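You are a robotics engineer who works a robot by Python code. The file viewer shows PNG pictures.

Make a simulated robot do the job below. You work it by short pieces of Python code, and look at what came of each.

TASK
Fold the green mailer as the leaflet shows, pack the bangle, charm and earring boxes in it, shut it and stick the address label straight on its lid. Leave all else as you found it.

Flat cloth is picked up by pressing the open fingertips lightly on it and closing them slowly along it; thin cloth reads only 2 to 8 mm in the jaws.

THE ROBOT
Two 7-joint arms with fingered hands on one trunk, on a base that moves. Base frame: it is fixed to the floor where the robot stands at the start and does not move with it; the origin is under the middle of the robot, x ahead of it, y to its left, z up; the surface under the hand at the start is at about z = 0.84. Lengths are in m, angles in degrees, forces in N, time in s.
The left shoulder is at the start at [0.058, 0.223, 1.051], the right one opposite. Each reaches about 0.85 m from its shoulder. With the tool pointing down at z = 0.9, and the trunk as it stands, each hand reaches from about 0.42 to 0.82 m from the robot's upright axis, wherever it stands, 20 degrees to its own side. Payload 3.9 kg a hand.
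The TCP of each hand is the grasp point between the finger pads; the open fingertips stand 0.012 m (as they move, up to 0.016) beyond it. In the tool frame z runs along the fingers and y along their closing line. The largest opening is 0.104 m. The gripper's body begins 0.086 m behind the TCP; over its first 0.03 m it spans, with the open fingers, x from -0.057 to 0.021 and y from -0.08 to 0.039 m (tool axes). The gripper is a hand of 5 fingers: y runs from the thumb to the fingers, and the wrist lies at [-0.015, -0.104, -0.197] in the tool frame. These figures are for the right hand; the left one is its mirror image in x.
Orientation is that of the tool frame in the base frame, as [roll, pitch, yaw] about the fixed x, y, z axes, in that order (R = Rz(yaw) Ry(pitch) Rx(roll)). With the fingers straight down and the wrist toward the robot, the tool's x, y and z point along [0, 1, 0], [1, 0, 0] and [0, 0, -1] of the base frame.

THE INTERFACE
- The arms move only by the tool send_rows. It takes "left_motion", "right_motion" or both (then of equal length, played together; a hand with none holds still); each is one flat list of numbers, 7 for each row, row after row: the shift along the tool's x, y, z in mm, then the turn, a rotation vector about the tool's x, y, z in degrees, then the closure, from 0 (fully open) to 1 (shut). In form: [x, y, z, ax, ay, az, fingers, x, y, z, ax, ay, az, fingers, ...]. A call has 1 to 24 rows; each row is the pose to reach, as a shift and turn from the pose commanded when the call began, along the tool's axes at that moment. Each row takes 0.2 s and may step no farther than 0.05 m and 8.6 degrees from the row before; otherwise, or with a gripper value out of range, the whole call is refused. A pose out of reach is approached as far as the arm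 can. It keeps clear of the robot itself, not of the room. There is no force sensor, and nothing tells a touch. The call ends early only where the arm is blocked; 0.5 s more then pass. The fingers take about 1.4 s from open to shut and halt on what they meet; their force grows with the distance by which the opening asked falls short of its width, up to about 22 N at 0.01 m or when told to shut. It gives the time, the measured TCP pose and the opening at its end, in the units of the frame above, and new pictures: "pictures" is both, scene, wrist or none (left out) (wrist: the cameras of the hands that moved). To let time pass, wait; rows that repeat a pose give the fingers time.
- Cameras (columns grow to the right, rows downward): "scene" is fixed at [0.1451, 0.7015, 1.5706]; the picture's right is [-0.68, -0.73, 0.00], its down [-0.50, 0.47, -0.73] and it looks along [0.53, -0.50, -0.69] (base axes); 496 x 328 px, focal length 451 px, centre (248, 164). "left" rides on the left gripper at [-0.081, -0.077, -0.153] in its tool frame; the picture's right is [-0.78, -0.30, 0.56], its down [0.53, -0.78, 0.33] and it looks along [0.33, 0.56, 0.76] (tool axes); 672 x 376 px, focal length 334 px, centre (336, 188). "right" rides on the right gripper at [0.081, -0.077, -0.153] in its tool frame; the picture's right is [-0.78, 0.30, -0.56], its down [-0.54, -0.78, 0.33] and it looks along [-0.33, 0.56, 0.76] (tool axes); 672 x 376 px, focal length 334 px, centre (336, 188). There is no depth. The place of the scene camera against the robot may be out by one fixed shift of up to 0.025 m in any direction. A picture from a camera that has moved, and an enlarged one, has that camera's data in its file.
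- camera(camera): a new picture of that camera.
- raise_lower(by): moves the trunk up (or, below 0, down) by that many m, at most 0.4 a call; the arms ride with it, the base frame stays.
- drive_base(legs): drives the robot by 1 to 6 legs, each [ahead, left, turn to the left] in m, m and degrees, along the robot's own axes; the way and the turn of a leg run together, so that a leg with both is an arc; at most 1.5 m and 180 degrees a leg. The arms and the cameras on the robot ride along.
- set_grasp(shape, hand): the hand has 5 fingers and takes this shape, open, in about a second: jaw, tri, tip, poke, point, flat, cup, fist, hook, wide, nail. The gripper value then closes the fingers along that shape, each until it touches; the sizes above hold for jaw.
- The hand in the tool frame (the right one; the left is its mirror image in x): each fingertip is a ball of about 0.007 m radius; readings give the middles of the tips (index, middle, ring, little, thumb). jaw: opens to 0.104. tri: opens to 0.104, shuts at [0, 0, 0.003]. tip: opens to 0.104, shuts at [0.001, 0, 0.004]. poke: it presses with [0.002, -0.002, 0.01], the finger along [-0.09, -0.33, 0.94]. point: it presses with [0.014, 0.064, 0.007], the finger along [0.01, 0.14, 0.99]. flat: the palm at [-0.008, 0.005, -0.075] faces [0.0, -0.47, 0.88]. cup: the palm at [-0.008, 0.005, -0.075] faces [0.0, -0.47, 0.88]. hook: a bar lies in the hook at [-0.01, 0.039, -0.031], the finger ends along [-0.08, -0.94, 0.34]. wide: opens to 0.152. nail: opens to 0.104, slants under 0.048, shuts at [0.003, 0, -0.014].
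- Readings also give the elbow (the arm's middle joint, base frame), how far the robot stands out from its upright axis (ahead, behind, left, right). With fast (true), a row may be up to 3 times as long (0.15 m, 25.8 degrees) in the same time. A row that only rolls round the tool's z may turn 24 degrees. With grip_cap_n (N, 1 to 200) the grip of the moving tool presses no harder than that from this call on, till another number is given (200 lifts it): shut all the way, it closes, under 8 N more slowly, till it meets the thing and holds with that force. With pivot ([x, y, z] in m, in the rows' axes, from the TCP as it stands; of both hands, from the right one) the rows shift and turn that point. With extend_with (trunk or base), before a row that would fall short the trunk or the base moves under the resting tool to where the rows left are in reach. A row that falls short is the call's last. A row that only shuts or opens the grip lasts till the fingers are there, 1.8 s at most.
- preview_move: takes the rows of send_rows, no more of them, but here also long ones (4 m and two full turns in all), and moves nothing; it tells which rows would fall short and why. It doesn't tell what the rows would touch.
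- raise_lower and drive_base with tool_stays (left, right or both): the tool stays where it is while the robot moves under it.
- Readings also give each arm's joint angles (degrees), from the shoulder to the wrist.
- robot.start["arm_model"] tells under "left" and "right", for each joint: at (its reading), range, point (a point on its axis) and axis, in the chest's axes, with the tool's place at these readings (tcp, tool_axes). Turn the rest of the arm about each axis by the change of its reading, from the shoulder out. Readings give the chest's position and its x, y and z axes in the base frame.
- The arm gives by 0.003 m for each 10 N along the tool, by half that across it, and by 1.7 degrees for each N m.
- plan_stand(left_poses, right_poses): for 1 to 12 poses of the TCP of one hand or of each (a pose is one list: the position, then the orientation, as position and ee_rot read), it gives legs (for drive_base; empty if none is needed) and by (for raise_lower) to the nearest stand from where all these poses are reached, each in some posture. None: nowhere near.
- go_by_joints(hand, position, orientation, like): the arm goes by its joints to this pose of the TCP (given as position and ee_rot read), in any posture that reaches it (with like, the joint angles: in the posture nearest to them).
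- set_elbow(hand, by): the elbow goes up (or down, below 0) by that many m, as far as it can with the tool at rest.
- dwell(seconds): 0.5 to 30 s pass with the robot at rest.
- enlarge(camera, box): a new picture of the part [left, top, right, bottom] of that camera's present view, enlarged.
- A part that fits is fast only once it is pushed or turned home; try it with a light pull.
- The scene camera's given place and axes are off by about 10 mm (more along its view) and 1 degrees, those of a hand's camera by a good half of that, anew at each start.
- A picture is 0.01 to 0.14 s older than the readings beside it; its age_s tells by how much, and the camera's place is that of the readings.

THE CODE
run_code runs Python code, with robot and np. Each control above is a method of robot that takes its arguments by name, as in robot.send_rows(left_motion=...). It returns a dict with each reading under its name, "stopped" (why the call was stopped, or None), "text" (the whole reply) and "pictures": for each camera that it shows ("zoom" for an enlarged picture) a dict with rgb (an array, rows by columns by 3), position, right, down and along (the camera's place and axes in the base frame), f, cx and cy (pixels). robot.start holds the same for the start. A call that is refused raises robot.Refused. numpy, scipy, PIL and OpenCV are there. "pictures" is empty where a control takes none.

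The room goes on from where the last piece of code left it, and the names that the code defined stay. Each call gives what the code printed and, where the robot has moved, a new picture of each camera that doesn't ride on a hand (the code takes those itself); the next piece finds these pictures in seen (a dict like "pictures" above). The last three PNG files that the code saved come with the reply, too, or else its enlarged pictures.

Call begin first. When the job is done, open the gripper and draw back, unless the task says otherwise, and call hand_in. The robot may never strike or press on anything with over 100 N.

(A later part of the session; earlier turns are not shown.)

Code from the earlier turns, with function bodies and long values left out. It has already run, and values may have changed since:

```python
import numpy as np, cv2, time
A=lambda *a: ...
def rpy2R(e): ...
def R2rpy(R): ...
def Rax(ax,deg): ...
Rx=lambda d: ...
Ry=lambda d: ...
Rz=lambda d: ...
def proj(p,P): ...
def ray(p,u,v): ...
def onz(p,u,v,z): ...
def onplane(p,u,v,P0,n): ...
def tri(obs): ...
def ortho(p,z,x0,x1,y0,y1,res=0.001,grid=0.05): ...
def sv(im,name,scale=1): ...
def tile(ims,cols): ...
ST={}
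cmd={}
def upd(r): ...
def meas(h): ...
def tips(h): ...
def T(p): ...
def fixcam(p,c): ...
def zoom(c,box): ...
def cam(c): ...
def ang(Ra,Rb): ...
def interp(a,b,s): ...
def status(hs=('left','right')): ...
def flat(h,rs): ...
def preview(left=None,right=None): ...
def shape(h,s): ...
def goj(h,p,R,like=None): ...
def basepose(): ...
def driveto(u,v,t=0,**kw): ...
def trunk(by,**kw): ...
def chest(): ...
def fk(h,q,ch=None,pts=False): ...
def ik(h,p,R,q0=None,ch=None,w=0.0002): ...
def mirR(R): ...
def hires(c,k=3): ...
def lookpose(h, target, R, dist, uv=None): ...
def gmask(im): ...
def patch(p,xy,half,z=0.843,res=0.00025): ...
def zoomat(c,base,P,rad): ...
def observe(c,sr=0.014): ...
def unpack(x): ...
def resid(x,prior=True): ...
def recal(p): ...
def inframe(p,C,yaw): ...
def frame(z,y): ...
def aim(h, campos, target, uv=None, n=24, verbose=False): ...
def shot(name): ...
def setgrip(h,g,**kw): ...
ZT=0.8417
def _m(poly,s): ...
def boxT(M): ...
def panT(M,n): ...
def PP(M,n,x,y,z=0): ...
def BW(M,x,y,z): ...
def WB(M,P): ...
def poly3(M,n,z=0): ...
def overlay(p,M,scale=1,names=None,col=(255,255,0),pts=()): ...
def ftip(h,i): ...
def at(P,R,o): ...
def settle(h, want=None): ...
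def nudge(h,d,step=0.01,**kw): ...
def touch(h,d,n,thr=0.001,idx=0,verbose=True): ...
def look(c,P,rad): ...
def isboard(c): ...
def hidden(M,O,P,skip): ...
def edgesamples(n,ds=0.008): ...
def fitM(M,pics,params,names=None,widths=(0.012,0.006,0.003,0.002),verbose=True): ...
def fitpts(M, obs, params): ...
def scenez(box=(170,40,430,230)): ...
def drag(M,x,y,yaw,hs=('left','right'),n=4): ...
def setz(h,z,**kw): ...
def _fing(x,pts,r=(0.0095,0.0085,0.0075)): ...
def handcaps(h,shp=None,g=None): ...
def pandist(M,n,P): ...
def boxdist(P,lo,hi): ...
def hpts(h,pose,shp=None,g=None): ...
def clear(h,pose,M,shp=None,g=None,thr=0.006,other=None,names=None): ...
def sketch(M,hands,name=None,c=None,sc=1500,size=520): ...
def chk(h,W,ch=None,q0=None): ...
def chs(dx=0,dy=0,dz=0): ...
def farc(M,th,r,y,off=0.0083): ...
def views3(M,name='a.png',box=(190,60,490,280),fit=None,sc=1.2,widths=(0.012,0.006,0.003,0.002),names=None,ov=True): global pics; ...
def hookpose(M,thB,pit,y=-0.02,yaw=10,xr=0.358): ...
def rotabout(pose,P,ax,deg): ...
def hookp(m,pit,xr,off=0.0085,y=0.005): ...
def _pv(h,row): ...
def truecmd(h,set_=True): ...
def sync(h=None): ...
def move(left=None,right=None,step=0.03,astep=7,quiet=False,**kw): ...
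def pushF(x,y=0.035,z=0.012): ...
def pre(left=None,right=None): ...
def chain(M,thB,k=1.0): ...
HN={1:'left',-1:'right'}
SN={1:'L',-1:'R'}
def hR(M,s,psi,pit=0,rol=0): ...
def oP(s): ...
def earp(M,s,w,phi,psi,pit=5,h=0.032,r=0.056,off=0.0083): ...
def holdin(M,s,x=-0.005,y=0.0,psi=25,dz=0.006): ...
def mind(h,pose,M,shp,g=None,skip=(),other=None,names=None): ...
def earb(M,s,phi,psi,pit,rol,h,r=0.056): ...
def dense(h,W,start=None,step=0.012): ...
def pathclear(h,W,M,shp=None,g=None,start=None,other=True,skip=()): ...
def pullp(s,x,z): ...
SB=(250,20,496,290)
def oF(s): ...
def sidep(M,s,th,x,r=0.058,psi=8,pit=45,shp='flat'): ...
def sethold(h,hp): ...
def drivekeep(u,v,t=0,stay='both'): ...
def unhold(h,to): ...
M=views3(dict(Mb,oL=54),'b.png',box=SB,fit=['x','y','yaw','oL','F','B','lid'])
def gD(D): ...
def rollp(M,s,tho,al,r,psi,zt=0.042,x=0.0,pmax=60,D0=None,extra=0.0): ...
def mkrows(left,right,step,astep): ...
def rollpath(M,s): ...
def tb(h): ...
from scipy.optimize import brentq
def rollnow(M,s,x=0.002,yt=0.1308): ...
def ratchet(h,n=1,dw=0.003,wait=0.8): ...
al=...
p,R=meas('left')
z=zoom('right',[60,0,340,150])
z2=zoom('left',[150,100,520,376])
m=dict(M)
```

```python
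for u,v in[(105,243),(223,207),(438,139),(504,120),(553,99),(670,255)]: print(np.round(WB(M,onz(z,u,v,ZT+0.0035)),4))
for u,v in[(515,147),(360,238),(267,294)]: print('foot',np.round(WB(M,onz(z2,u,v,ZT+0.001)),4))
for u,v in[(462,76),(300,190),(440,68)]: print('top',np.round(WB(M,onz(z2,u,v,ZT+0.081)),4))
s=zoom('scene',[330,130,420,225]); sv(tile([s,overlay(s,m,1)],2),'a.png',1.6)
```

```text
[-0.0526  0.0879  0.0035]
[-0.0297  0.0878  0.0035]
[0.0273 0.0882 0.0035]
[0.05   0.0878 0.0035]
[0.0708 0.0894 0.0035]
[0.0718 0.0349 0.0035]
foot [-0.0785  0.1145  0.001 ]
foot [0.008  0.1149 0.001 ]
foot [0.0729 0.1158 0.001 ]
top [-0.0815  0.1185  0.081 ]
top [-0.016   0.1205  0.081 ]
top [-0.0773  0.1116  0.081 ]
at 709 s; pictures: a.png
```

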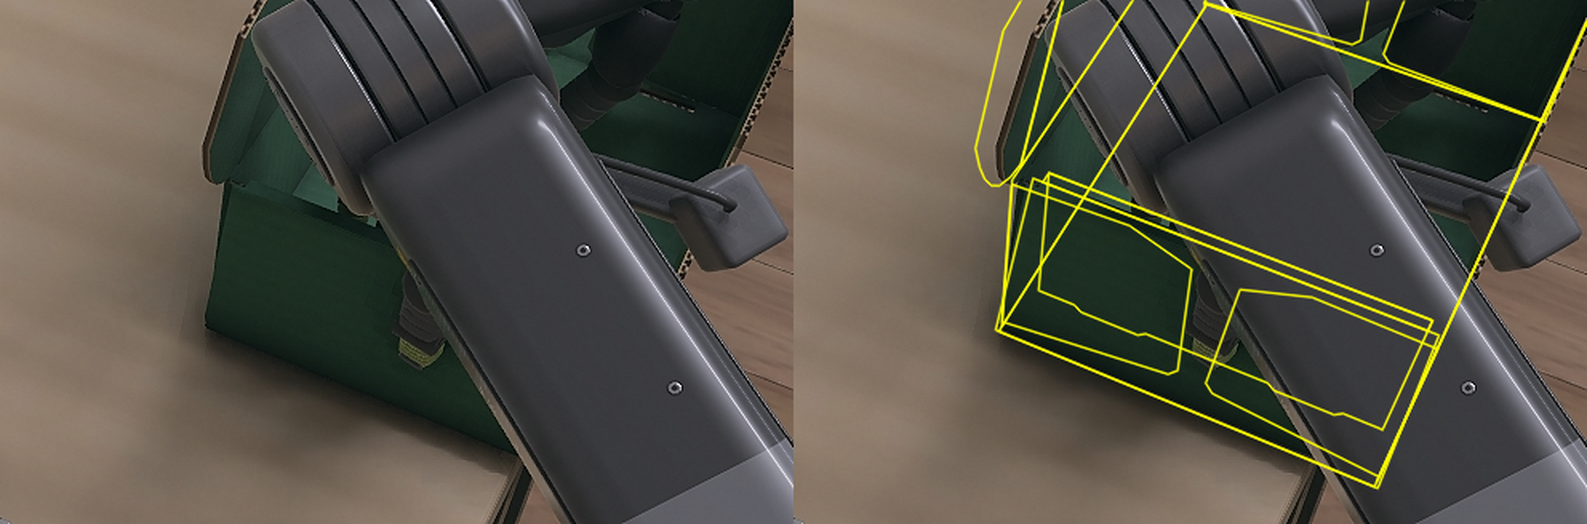

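```python
M['y']-=0.005; M['x']-=0.001
R=hR(M,1,90,0); m=dict(M); m.update(oL=90,sL=95,iL=68)
g=1-0.036/0.104
P=lambda y,z: BW(M,0.002,y,z)-R@A(0.011,0,0.004)
for zz in(0.04,0.03,0.022,0.018): print(zz,clear('left',(P(0.110,zz),R),m,g=g,thr=0.005,other=hpts('right',cmd['right'])))
pre(left=[(P(0.110,0.022),R)])
setgrip('left',g); move(left=(P(0.111,0.042),R),quiet=True); print(ST['left_width'],tb('left'))
move(left=(P(0.110,0.023),R),step=0.005); print(ST['left_width'],tb('left'))
z=zoom('right',[60,0,340,150]); sv(z,'a.png')
```

```text
0.04 {'oL': 'th2:4'}
0.03 {'oL': 'th2:4'}
0.022 {'oL': 'th2:4', 'iL': 'mid2:3 idx2:4'}
0.018 {'oL': 'th2:4', 'iL': 'mid2:2 idx2:3 ring2:5'}
0.0352 [[-0.0155, 0.0902, 0.0421], [0.0009, 0.0871, 0.0419], [0.0171, 0.0861, 0.0449], [-0.0099, 0.1376, 0.0431]]
left p [ 0.438  -0.1006  0.8689] err mm [0.8 0.4 0.2] ang 0.1 w 0.0369 q [81.4, 27.4, -65.2, 70.1, 100.0, -78.3, -53.0]
0.0369 [[-0.0136, 0.0842, 0.0232], [0.0027, 0.0854, 0.0231], [0.0189, 0.0844, 0.0261], [-0.0081, 0.136, 0.0243]]
at 714 s; pictures: scene, a.png
```

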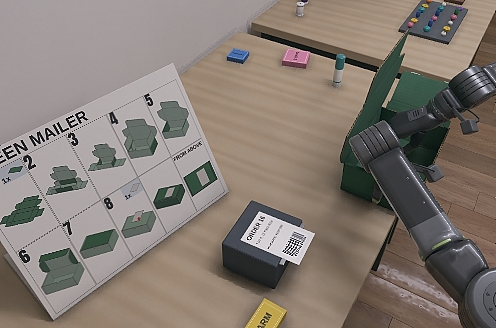

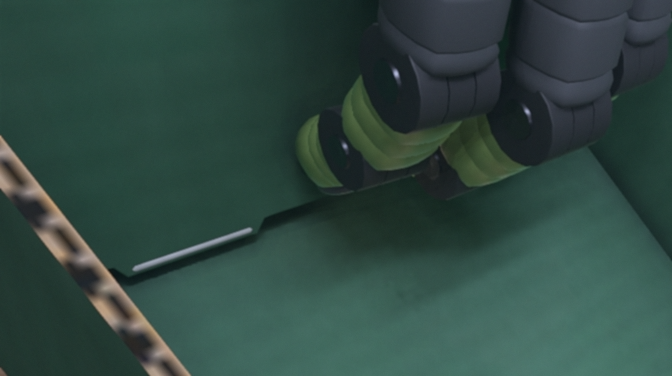

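```python
move(left=(P(0.110,0.023),R,1-0.029/0.104),quiet=True); print(ST['left_width'],tb('left'))
move(left=[(P(0.113,0.024),R,1-0.022/0.104),(P(0.116,0.026),R,1-0.015/0.104),(P(0.118,0.027),R,1-0.008/0.104),(P(0.118,0.027),R,1)],step=0.0015); print(ST['left_width'],tb('left'))
upd(robot.dwell(seconds=1.0)); print(ST['left_width'],tb('left')); status()
z=zoom('right',[60,0,340,150]); sv(tile([z,cam('left')],2),'a.png')
```

```text
0.0285 [[-0.015, 0.094, 0.0237], [0.003, 0.0925, 0.0236], [0.0201, 0.0947, 0.0263], [-0.0084, 0.1316, 0.0248]]
left p [ 0.4374 -0.0921  0.8711] err mm [ 0.1  0.9 -1.6] ang 0.2 w 0.0163 q [81.4, 28.3, -64.8, 70.2, 100.4, -79.0, -53.6]
0.0163 [[-0.0141, 0.1039, 0.0257], [0.0024, 0.1039, 0.0269], [0.0178, 0.1054, 0.0286], [-0.0083, 0.131, 0.0278]]
0.0103 [[-0.0141, 0.1099, 0.0259], [0.0011, 0.1099, 0.0269], [0.0176, 0.1104, 0.0301], [-0.0096, 0.1298, 0.0279]]
left p [ 0.4366 -0.0903  0.8711] err mm [-0.7  2.7 -1.6] ang 0.1 w 0.0103 q [81.5, 28.4, -64.8, 70.2, 100.3, -79.0, -53.6]
right p [ 0.4415 -0.2429  0.8555] err mm [ 0.1 -1.9  6.8] ang 0.3 w 0.0001 q [86.0, 31.0, -81.4, 95.9, 56.0, -65.2, 44.0]
at 719 s; pictures: scene, a.png
```

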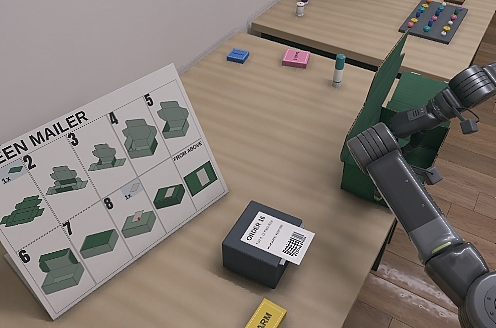

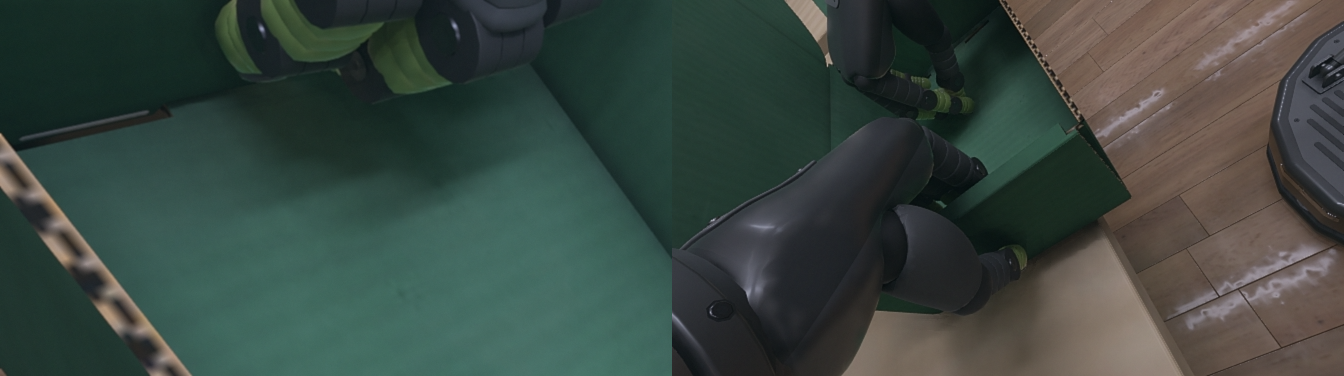

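```python
move(left=(P(0.1195,0.022),R),step=0.002); za=zoom('right',[50,0,200,84])
setgrip('left',1-0.02/0.104); upd(robot.dwell(seconds=0.5)); zb=zoom('right',[50,0,200,84]); print(ST['left_width'])
setgrip('left',1-0.04/0.104); upd(robot.dwell(seconds=0.5)); zc=zoom('right',[50,0,200,84]); print(ST['left_width'])
sv(tile([za,zb,zc,cam('left')],2),'a.png')
```

```text
left p [ 0.4374 -0.0911  0.8694] err mm [0.1 0.4 1.7] ang 0.3 w 0.0088 q [81.0, 28.6, -64.7, 70.5, 100.2, -78.8, -53.9]
0.0188
0.0383
at 723 s; pictures: scene, a.png
```

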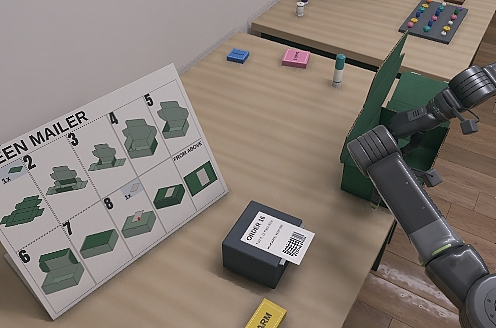

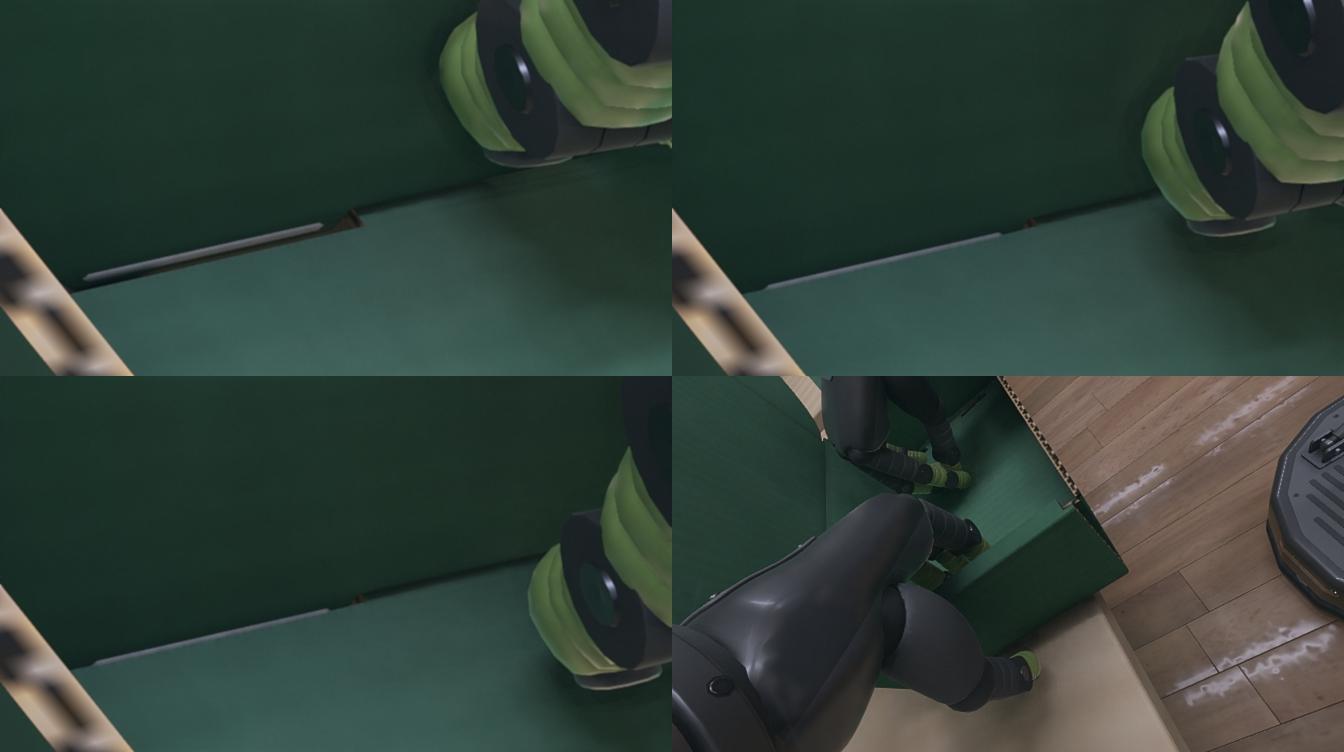

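```python
M.update(oL=90,sL=90,iL=90,B=87.5)
W=[(P(0.1195,0.11),R),(BW(M,-0.02,0.16,0.16),hR(M,1,70,0)),(BW(M,-0.05,0.15,0.19),hR(M,1,35,0))]
print(pathclear('left',W,M)); pre(left=W); move(left=W,step=0.02)
M=views3(M,'a.png',box=SB,fit=['x','y','yaw','B','lid','F','oR','tuck','wL','wR'])
```

```text
path clearance 12.7 mm eFL idx2
0.012749503138678172
left p [ 0.3968 -0.0608  1.0309] err mm [ 0.3 -0.  -0.8] ang 0.2 w 0.0383 q [98.8, 42.3, -65.9, 101.7, 81.3, -80.5, 23.7]
fit {'x': 0.4471, 'y': -0.2092, 'yaw': 0.2, 'B': 85.9, 'lid': 8.2, 'F': 85.1, 'oR': 48.0, 'tuck': 4.0, 'wL': -0.4, 'wR': 0.6} n 240 med 0.76 {'F': 35, 'B': 0, 'lid': 0, 'tuck': 41, 'wL': 24, 'oR': 3, 'wR': 16}
at 726 s; pictures: scene, a.png
```

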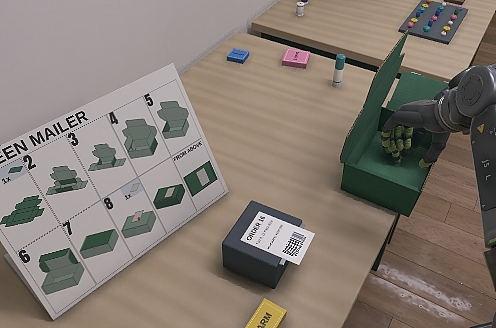

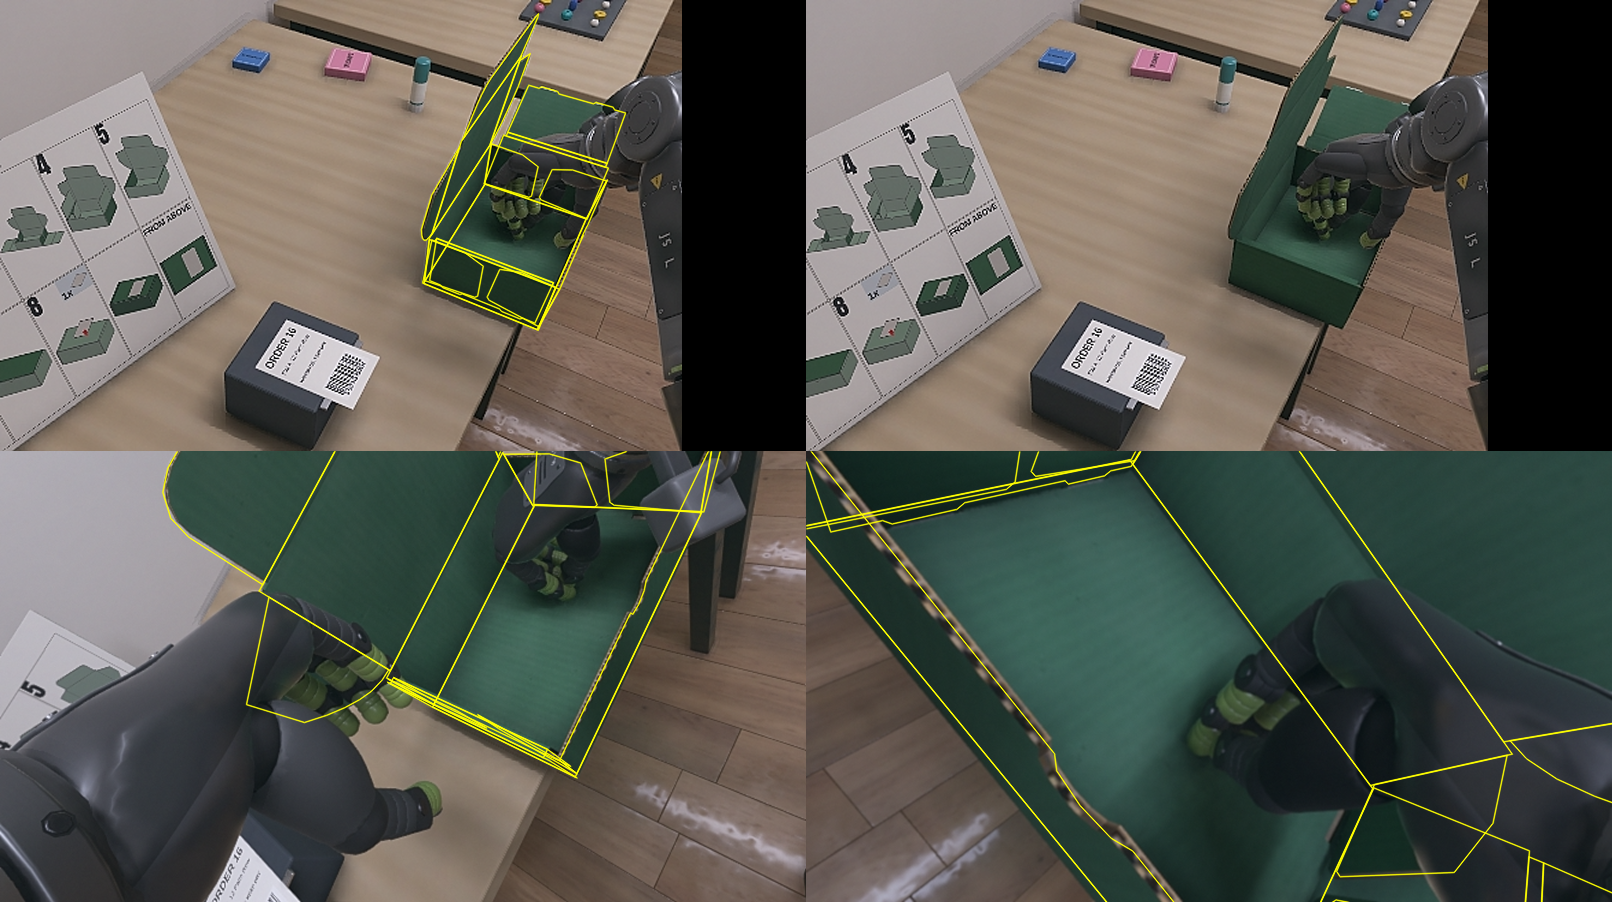

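```python
M['oR']=52; M['F']=87
unhold('right',(BW(M,-0.10,-0.17,0.22),hR(M,-1,35,0)))
M=views3(M,'a.png',box=SB,fit=['x','y','yaw','B','lid','F','oR','sR','tuck','wL','wR','eFR','eBR'])
```

```text
path clearance 32.4 mm lid palm
right p [ 0.3463 -0.3789  1.0615] err mm [-1.3  0.5 -0.2] ang 0.2 w 0.0001 q [101.1, 54.9, -62.1, 110.0, 90.0, -83.8, 21.4]
fit {'x': 0.4463, 'y': -0.2087, 'yaw': -0.3, 'B': 85.6, 'lid': 8.4, 'F': 85.7, 'oR': 54.5, 'sR': -0.4, 'tuck': 4.3, 'wL': 0.5, 'wR': -1.0, 'eFR': 90.1, 'eBR': 90.8} n 381 med 0.69 {'F': 60, 'B': 0, 'lid': 0, 'tuck': 39, 'wL': 23, 'eBR': 40, 'eFR': 43, 'oR': 20, 'sR': 0, 'wR': 18}
at 731 s; pictures: scene, a.png
```

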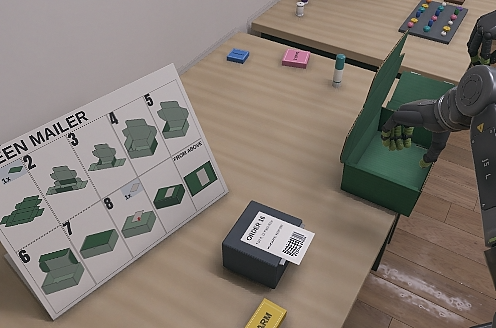

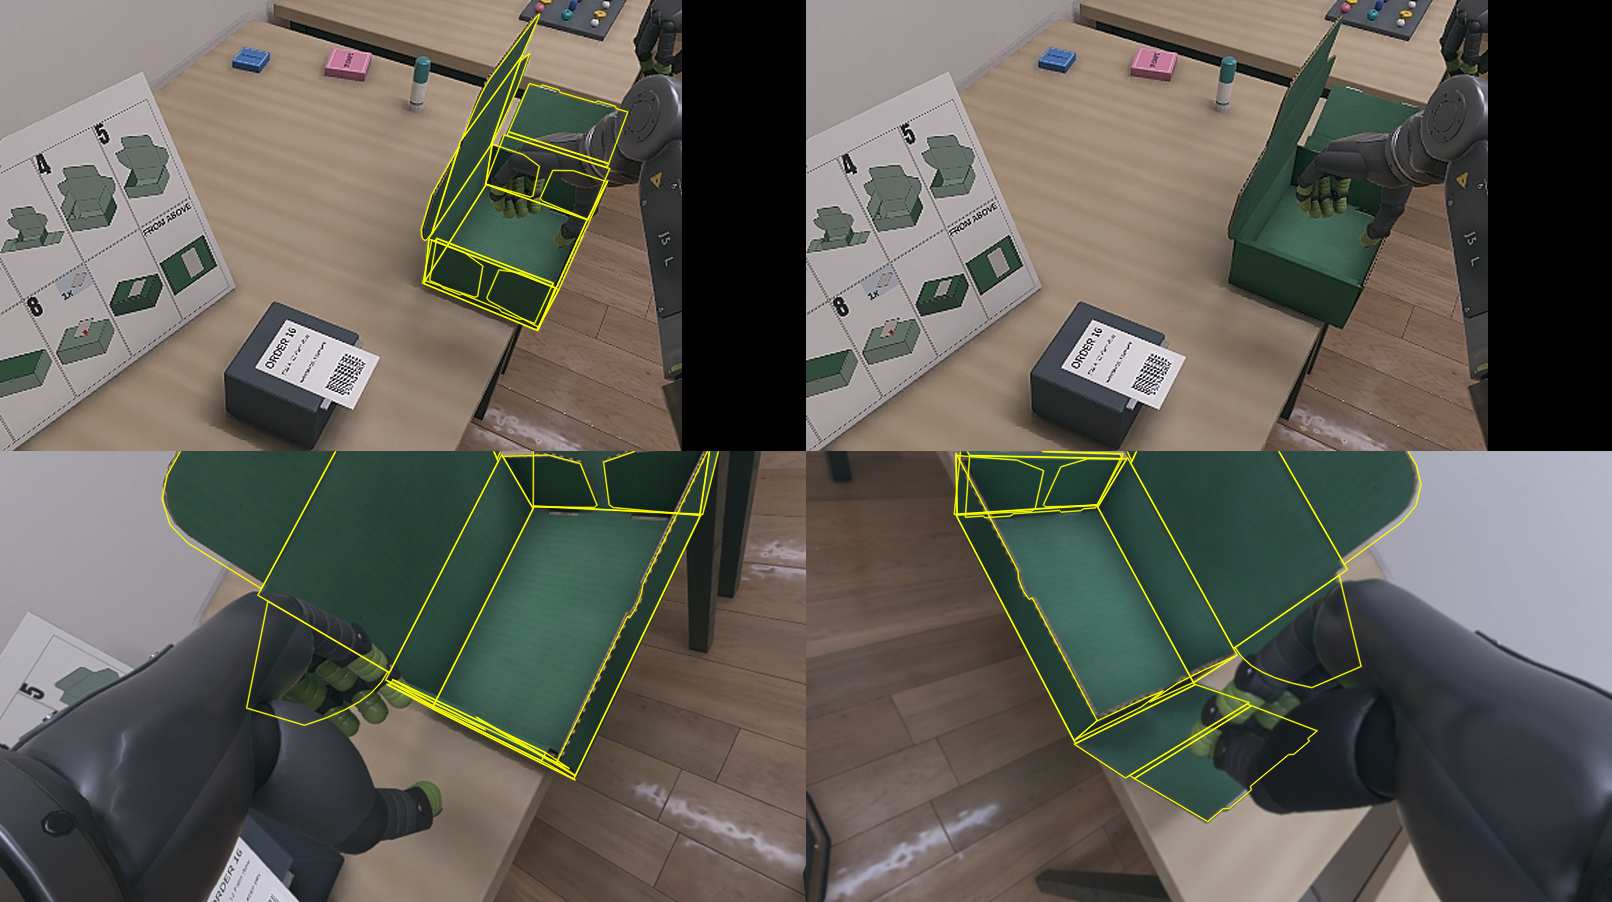

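```python
M['sR']=0
RPW=rollpath(M,-1); WR=[w for w,m in RPW]
hl=holdin(M,1,x=-0.005,y=0.035,dz=0.005)
w0=WR[0]; print(np.round(WB(M,w0[0]),4),w0[2])
AP=[(BW(M,-0.06,-0.30,0.20),hR(M,-1,60,30),w0[2]),(w0[0]+A(-0.015,-0.085,0.045),hR(M,-1,70,52),w0[2]),(w0[0]+A(-0.005,-0.045,0.005),w0[1],w0[2]),(w0[0]+A(0,-0.015,-0.002),w0[1],w0[2])]
pathclear('right',AP,M,g=w0[2],other=False)
for w in AP: print(clear('right',w,M,g=w[2],thr=0.012))
oth=hpts('left',hl,'jaw',1)
for w,m in RPW: print(np.round(WB(M,w[0]),3),round(w[2],2),clear('right',w,m,g=w[2],thr=0.005,other=oth))
chk('right',AP+WR[:11])
pre(right=AP+WR[:11])
```

```text
[-0.0166 -0.2332  0.0691] 0.24999999999999997
path clearance -9.1 mm table2 wrist
{}
{}
{'table2': 'wrist:-1'}
{'iR': 'mid1:12', 'table2': 'wrist:-9 flange:7'}
[-0.017 -0.233  0.069] 0.25 {'iR': 'mid1:-6 idx1:-4 mid2:-4', 'table2': 'wrist:-7'}
[-0.017 -0.211  0.085] 0.2 {'iR': 'idx2:-4 mid1:-1 idx1:-1'}
[-0.017 -0.186  0.095] 0.1 {'iR': 'idx2:-3 mid2:-0 idx1:4'}
[-0.017 -0.159  0.097] 0.0 {'iR': 'idx2:-3 mid2:-0'}
[-0.017 -0.132  0.095] 0.01 {'iR': 'idx2:-3 mid2:-0'}
[-0.015 -0.105  0.088] 0.14 {'eFR': 'th2:1', 'oR': 'th2:-2', 'iR': 'idx2:-2 mid2:0'}
[-0.015 -0.099  0.08 ] 0.2 {'eFR': 'th2:2', 'oR': 'th2:-1', 'iR': 'idx2:-1 mid2:0 ring2:5'}
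[-0.013 -0.095  0.07 ] 0.27 {'eFR': 'th2:3', 'oR': 'th2:-1', 'iR': 'mid2:-0 idx2:0 ring2:4'}
[-0.012 -0.095  0.063] 0.36 {'eFR': 'th2:3', 'oR': 'th2:-0', 'iR': 'mid2:-0 idx2:0 ring2:3'}
[-0.01  -0.097  0.055] 0.45 {'eFR': 'th2:3', 'oR': 'th2:-0', 'iR': 'mid2:-0 idx2:0 ring2:3'}
[-0.009 -0.101  0.05 ] 0.56 {'eFR': 'th2:3', 'oR': 'th2:0', 'iR': 'mid2:-1 idx2:-0 ring2:3'}
[-0.009 -0.107  0.043] 0.67 {'eFR': 'th2:3', 'oR': 'th2:0', 'iR': 'mid2:-1 idx2:-0 ring2:2'}
[-0.009 -0.113  0.041] 0.79 {'eFR': 'th2:3', 'oR': 'th2:0', 'iR': 'mid2:-1 idx2:-0 ring2:1'}
[-0.009 -0.119  0.04 ] 0.91 {'eBR': 'mid2:2 ring2:3', 'eFR': 'idx2:2 th2:3', 'oR': 'th2:-0 th1:5', 'iR': 'mid2:-1 idx2:-1 ring2:0'}
   [ 0.385 -0.508  1.042] [ 69.  72. -40.  90. 129. -65. -49.] 
   [ 0.414 -0.527  0.956] [ 50.  57. -28.  65. 147. -77. -82.] 
   [ 0.424 -0.487  0.916] [ 46.  49. -26.  61. 151. -78. -90.] 
   [ 0.429 -0.457  0.909] [ 45.  47. -27.  65. 150. -74. -90.] 
   [ 0.429 -0.442  0.911] [ 45.  47. -28.  67. 149. -71. -90.] 
   [ 0.428 -0.42   0.927] [ 45.  47. -28.  72. 149. -66. -87.] 
   [ 0.428 -0.394  0.937] [ 47.  46. -30.  74. 147. -65. -85.] 
   [ 0.428 -0.367  0.938] [ 47.  44. -31.  76. 146. -62. -84.] 
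   [ 0.429 -0.34   0.936] [ 48.  42. -33.  78. 145. -60. -84.] 
   [ 0.431 -0.314  0.93 ] [ 50.  39. -35.  76. 143. -60. -83.] 
   [ 0.431 -0.307  0.922] [ 58.  40. -43.  76. 134. -62. -75.] 
   [ 0.433 -0.304  0.912] [ 66.  40. -50.  75. 126. -66. -68.] 
   [ 0.434 -0.304  0.904] [ 72.  38. -55.  74. 119. -69. -63.] 
   [ 0.436 -0.306  0.897] [ 77.  36. -60.  72. 113. -73. -60.] 
   [ 0.437 -0.31   0.891] [ 81.  34. -64.  71. 109. -77. -58.]
at 731 s; pictures: scene
```

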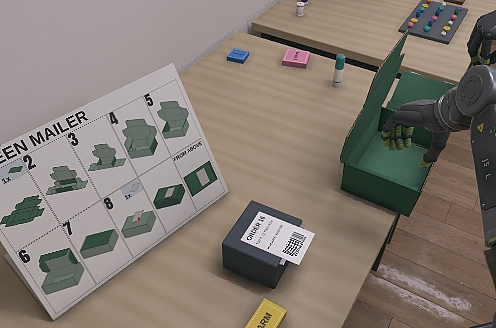

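```python
def rp2(a,b,r,psi,D0,pm): return rollp(M,-1,a,b,r,psi,D0=D0,zt=0.042,x=0.002,pmax=pm)
RPW2=[rp2(54,0,0.062,66,0.092,51),rp2(65,0,0.06,68,0.097,55),rp2(78,0,0.059,72,0.108,59)]+RPW[3:]
WR=[w for w,m in RPW2]; w0=WR[0]
AP=[(BW(M,-0.06,-0.29,0.21),hR(M,-1,55,25),w0[2]),(w0[0]+A(-0.025,-0.075,0.05),hR(M,-1,64,46),w0[2]),(w0[0]+A(-0.012,-0.045,0.008),w0[1],w0[2]),(w0[0]+A(-0.004,-0.022,-0.001),w0[1],w0[2])]
pathclear('right',AP,M,g=w0[2],other=False)
for w in AP: print(clear('right',w,M,g=w[2],thr=0.02))
for w,m in RPW2[:5]: print(np.round(WB(M,w[0]),3),round(w[2],2),clear('right',w,m,g=w[2],thr=0.02,other=oth))
chk('right',AP+WR[:5])
sketch(RPW2[0][1],[hpts('right',w0,'jaw',w0[2]),oth],'a.png',c=BW(M,0,-0.2,0.08),sc=1000);
```

```text
path clearance 13.3 mm iR idx1
{}
{}
{}
{'iR': 'idx1:13 idx2:14 mid1:17'}
[-0.021 -0.239  0.082] 0.25 {'iR': 'idx1:-8 idx2:-7 mid1:-6'}
[-0.02  -0.215  0.091] 0.2 {'iR': 'idx2:-5 idx1:-4 mid1:-2'}
[-0.018 -0.186  0.096] 0.1 {'iR': 'idx2:-4 mid2:-0 idx1:3'}
[-0.017 -0.159  0.097] 0.0 {'iR': 'idx2:-3 mid2:-0 idx1:7'}
[-0.017 -0.132  0.095] 0.01 {'iR': 'idx2:-3 mid2:-0 ring2:8'}
   [ 0.385 -0.498  1.052] [ 78.  73. -48.  94. 121. -63. -37.] 
   [ 0.399 -0.523  0.973] [ 48.  67. -31.  79. 149. -64. -77.] 
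   [ 0.412 -0.493  0.931] [ 44.  60. -31.  76. 151. -64. -85.] 
   [ 0.42  -0.47   0.922] [ 45.  58. -32.  77. 149. -61. -84.] 
   [ 0.424 -0.448  0.923] [ 45.  57. -33.  80. 147. -58. -83.] 
   [ 0.425 -0.423  0.933] [ 45.  53. -32.  80. 149. -58. -84.] 
   [ 0.427 -0.394  0.937] [ 47.  49. -33.  77. 150. -60. -86.] 
   [ 0.428 -0.367  0.938] [ 49.  45. -34.  76. 149. -61. -86.] 
   [ 0.429 -0.34   0.936] [ 50.  43. -36.  78. 148. -59. -85.]
at 731 s; pictures: a.png
```

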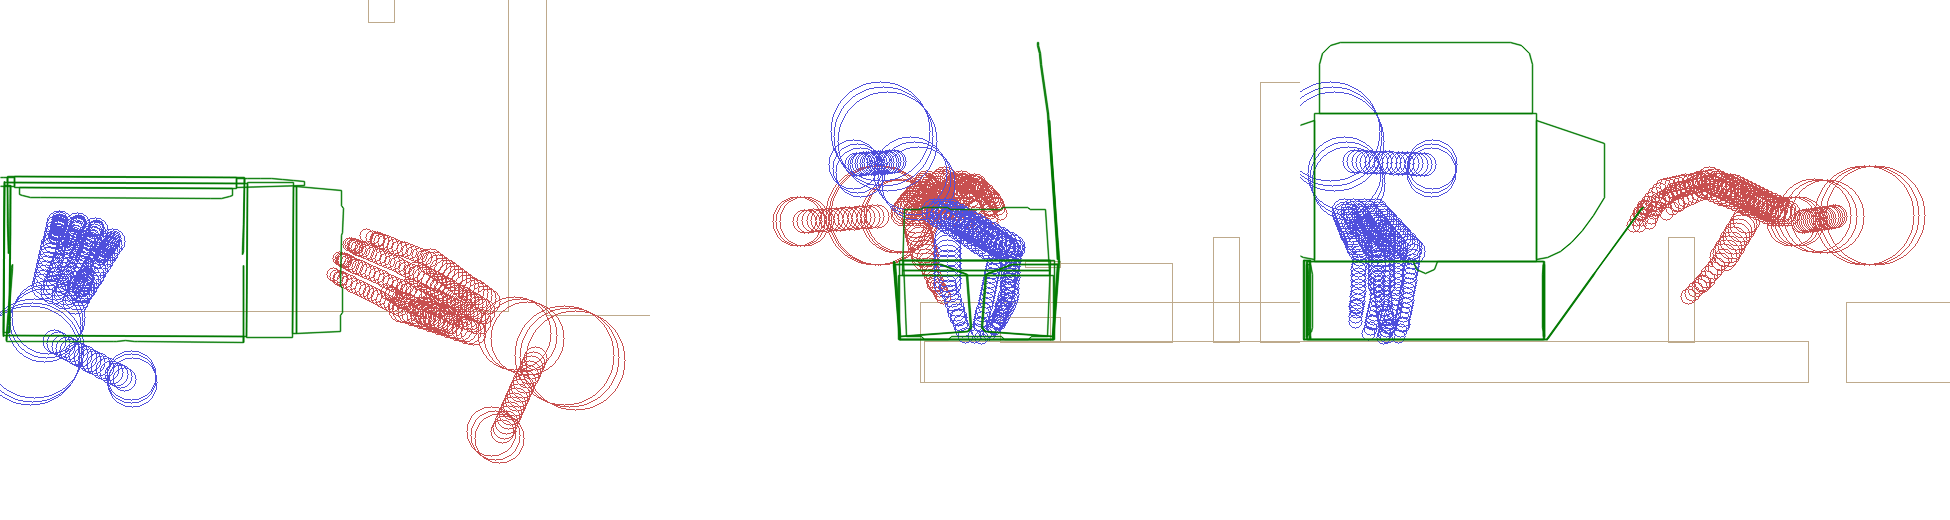

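```python
RPW2=[rp2(54,0,0.056,66,0.092,53),rp2(65,0,0.057,68,0.097,56),rp2(78,0,0.059,72,0.108,59)]+RPW[3:]
WR=[w for w,m in RPW2]; w0=WR[0]
AP=[(BW(M,-0.06,-0.29,0.21),hR(M,-1,55,25),w0[2]),(w0[0]+A(-0.025,-0.075,0.05),hR(M,-1,64,46),w0[2]),(w0[0]+A(-0.012,-0.045,0.008),w0[1],w0[2]),(w0[0]+A(-0.004,-0.022,-0.001),w0[1],w0[2])]
pathclear('right',AP,M,g=w0[2],other=False)
pre(right=AP+WR[:10]); move(right=AP[:3],step=0.025)
setgrip('left',1,grip_cap_n=200)
hl=holdin(M,1,x=-0.005,y=0.035,dz=0.005); sethold('left',hl)
M=views3(M,'a.png',box=SB,fit=['x','y','yaw','oR'])
```

```text
path clearance 12.3 mm iR idx1
right p [ 0.4118 -0.4882  0.9251] err mm [-0.8 -0.1 -0.4] ang 0.2 w 0.0794 q [41.4, 58.6, -27.6, 76.0, 150.7, -64.2, -85.8]
path clearance 18.4 mm base mid2
left p [ 0.4415 -0.1745  0.8544] err mm [ 0.1 -0.8  5.7] ang 0.4 w 0.0 q [86.0, 25.0, -81.3, 92.7, 54.5, -66.6, 45.7]
fit {'x': 0.447, 'y': -0.2063, 'yaw': -0.0, 'oR': 52.3} n 368 med 0.92 {'oR': 20}
at 741 s; pictures: scene, a.png
```

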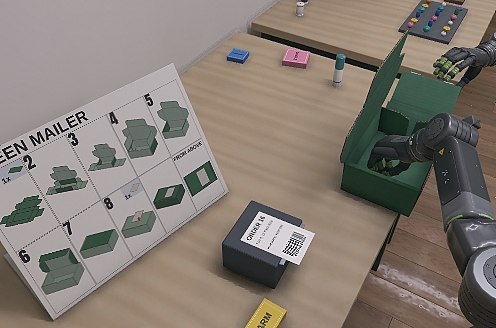

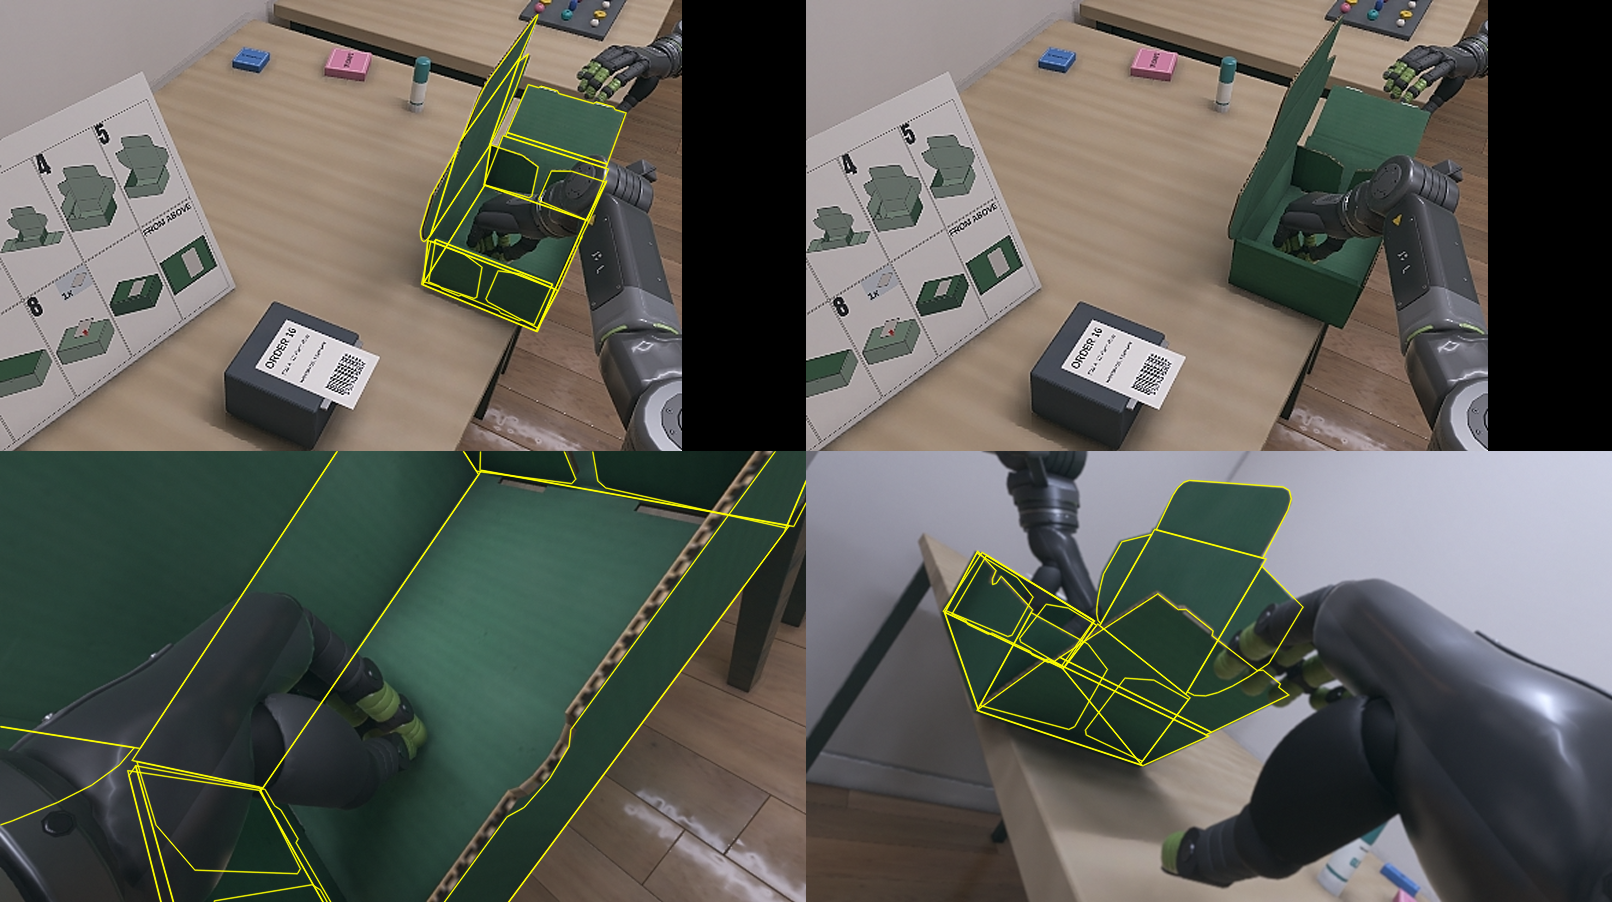

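```python
M['y']=-0.2078; M['x']=0.4466; M['yaw']=-0.1
RPW=rollpath(M,-1)
RPW2=[rp2(54,0,0.056,66,0.092,53),rp2(65,0,0.057,68,0.097,56),rp2(78,0,0.059,72,0.108,59)]+RPW[3:]
WR=[w for w,m in RPW2]
move(right=AP[3:]+WR[:6],step=0.01,astep=4)
def tb(h): return np.round(WB(M,tips(h))[[0,1,2,4]],4).tolist()
print(ST['right_width'],tb('right'))
views3(RPW2[5][1],'a.png',box=SB);
```

```text
right p [ 0.4294 -0.3152  0.9295] err mm [-2.1 -2.2 -0.1] ang 0.3 w 0.0935 q [47.7, 36.6, -29.9, 76.7, 138.4, -62.1, -81.0]
0.0935 [[-0.0154, -0.0771, 0.127], [-0.0003, -0.0811, 0.131], [0.0159, -0.0875, 0.133], [-0.0221, -0.1311, 0.0406]]
at 746 s; pictures: scene, a.png
```

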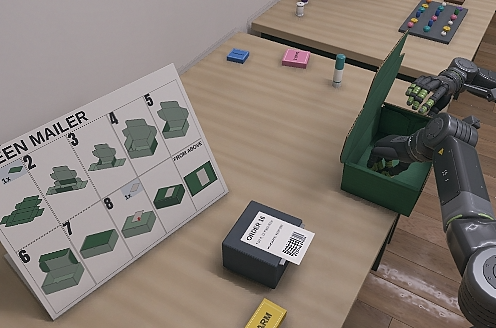

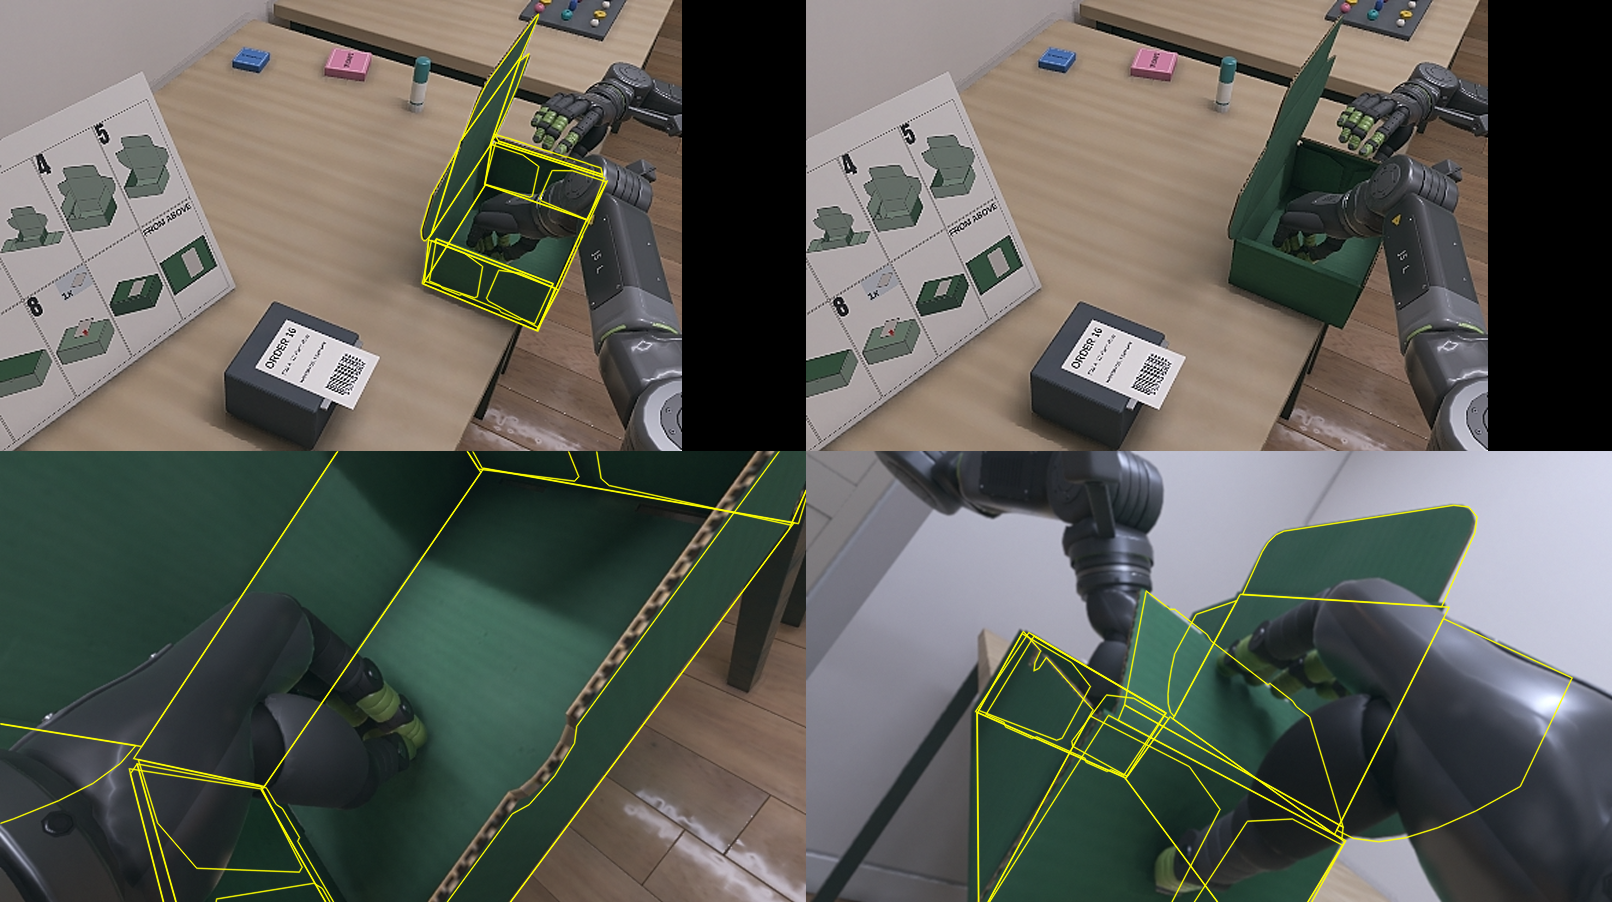

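```python
for i in (6,7,8):
    move(right=WR[i],step=0.006,astep=3,quiet=True); print(i,ST['right_width'],'want %.4f'%(0.104*(1-WR[i][2])),tb('right'),np.round((meas('right')[0]-cmd['right'][0])*1000,1))
views3(RPW2[8][1],'a.png',box=SB);
```

```text
6 0.088 want 0.0837 [[-0.0165, -0.0617, 0.1112], [-0.0001, -0.0668, 0.1108], [0.0166, -0.0723, 0.1145], [-0.021, -0.1282, 0.0425]] [-1.8 -1.1 -0. ]
7 0.0831 want 0.0755 [[-0.015, -0.055, 0.0916], [0.0014, -0.0566, 0.0934], [0.017, -0.0619, 0.096], [-0.0179, -0.1302, 0.0427]] [-1.  -0.9  0.5]
8 0.0694 want 0.0670 [[-0.0159, -0.0553, 0.0772], [0.0014, -0.057, 0.077], [0.0173, -0.0636, 0.0786], [-0.0164, -0.13, 0.043]] [-1.  -1.3 -0.2]
at 750 s; pictures: scene, a.png
```

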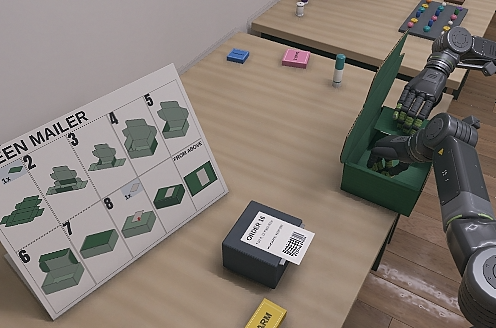

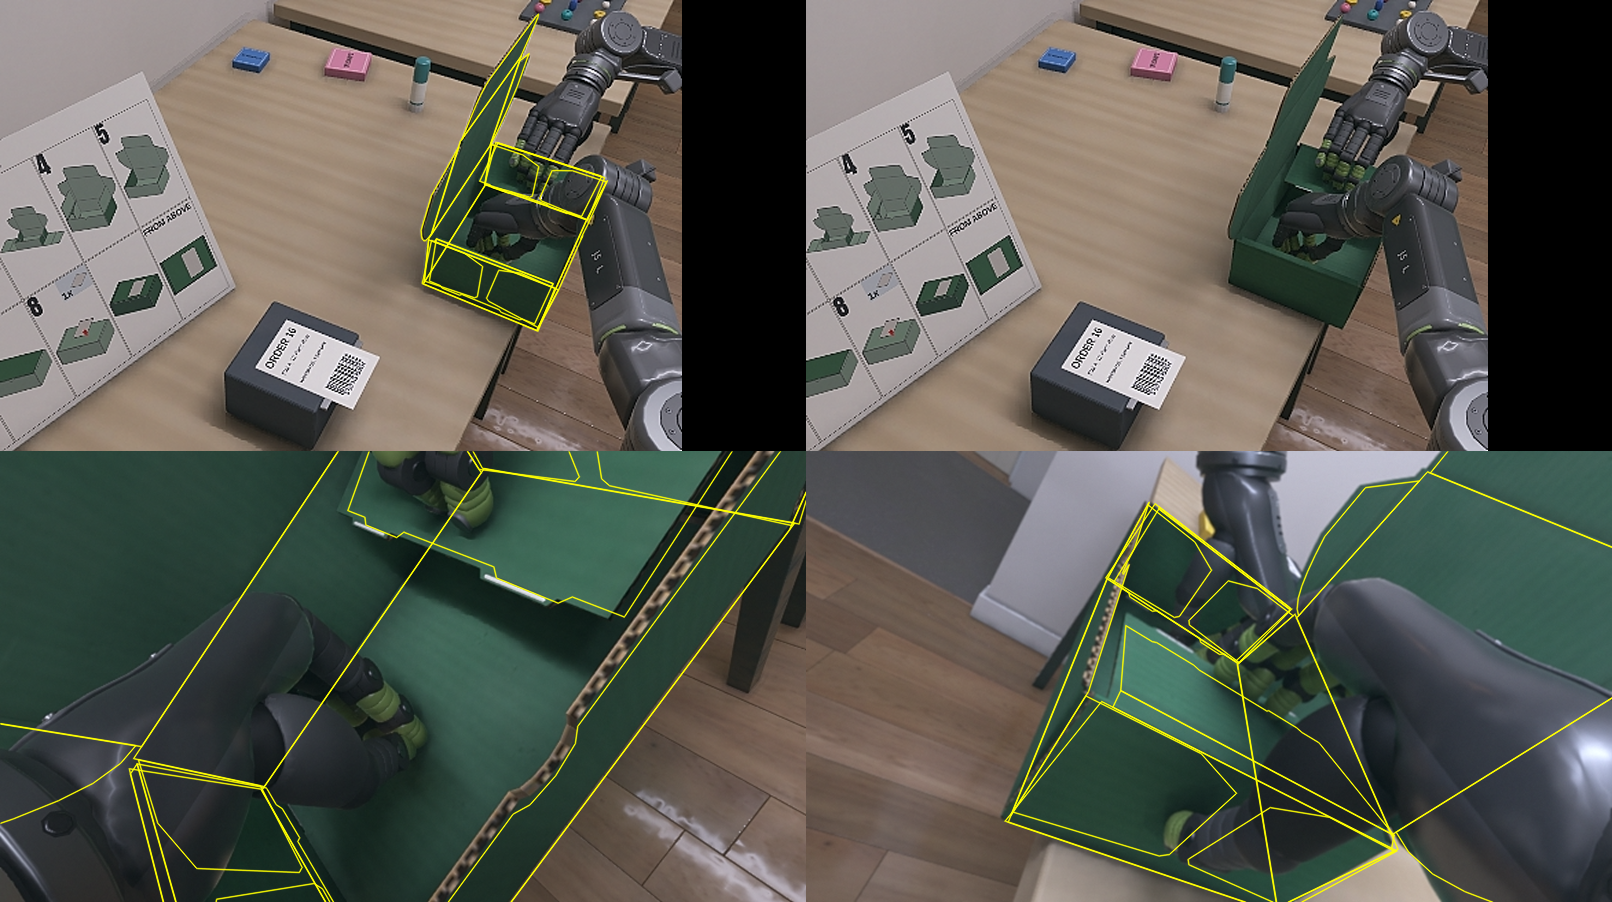

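```python
def stepclose(h,wt):
    setgrip(h,1-wt/0.104); upd(robot.dwell(seconds=0.5))
for k in range(8):
    w0_=ST['right_width']; wt=max(0.034,w0_-0.010)
    stepclose('right',wt)
    if ST['right_width']>w0_-0.003:
        setgrip('right',1-(ST['right_width']+0.003)/0.104); stepclose('right',wt)
    w,al=rollnow(M,-1); move(right=w,step=0.004,astep=3,quiet=True)
    print('al',round(al),ST['right_width'],tb('right'),np.round((meas('right')[0]-cmd['right'][0])*1000,1))
    if ST['right_width']<0.0375: break
m=dict(M); m.update(oR=90,sR=al/2,iR=al/2)
views3(m,'a.png',box=SB);
```

```text
al 110 0.061 [[-0.0121, -0.0592, 0.0702], [0.0042, -0.0626, 0.071], [0.0218, -0.0679, 0.0727], [-0.0115, -0.1298, 0.0425]] [-0.7 -1.8 -0.1]
al 118 0.0503 [[-0.0129, -0.0674, 0.0602], [0.0047, -0.0668, 0.0606], [0.0199, -0.0717, 0.064], [-0.0105, -0.13, 0.0433]] [-0.4 -2.   0.1]
al 129 0.0444 [[-0.0139, -0.0729, 0.0523], [0.0034, -0.0706, 0.051], [0.019, -0.0744, 0.0543], [-0.0089, -0.1289, 0.0432]] [ 0.3 -1.5 -0.1]
al 146 0.0365 [[-0.0144, -0.085, 0.0415], [0.0024, -0.0818, 0.0422], [0.0174, -0.0842, 0.0459], [-0.0088, -0.1292, 0.0402]] [ 0.3 -1.7  1. ]
at 764 s; pictures: scene, a.png
```

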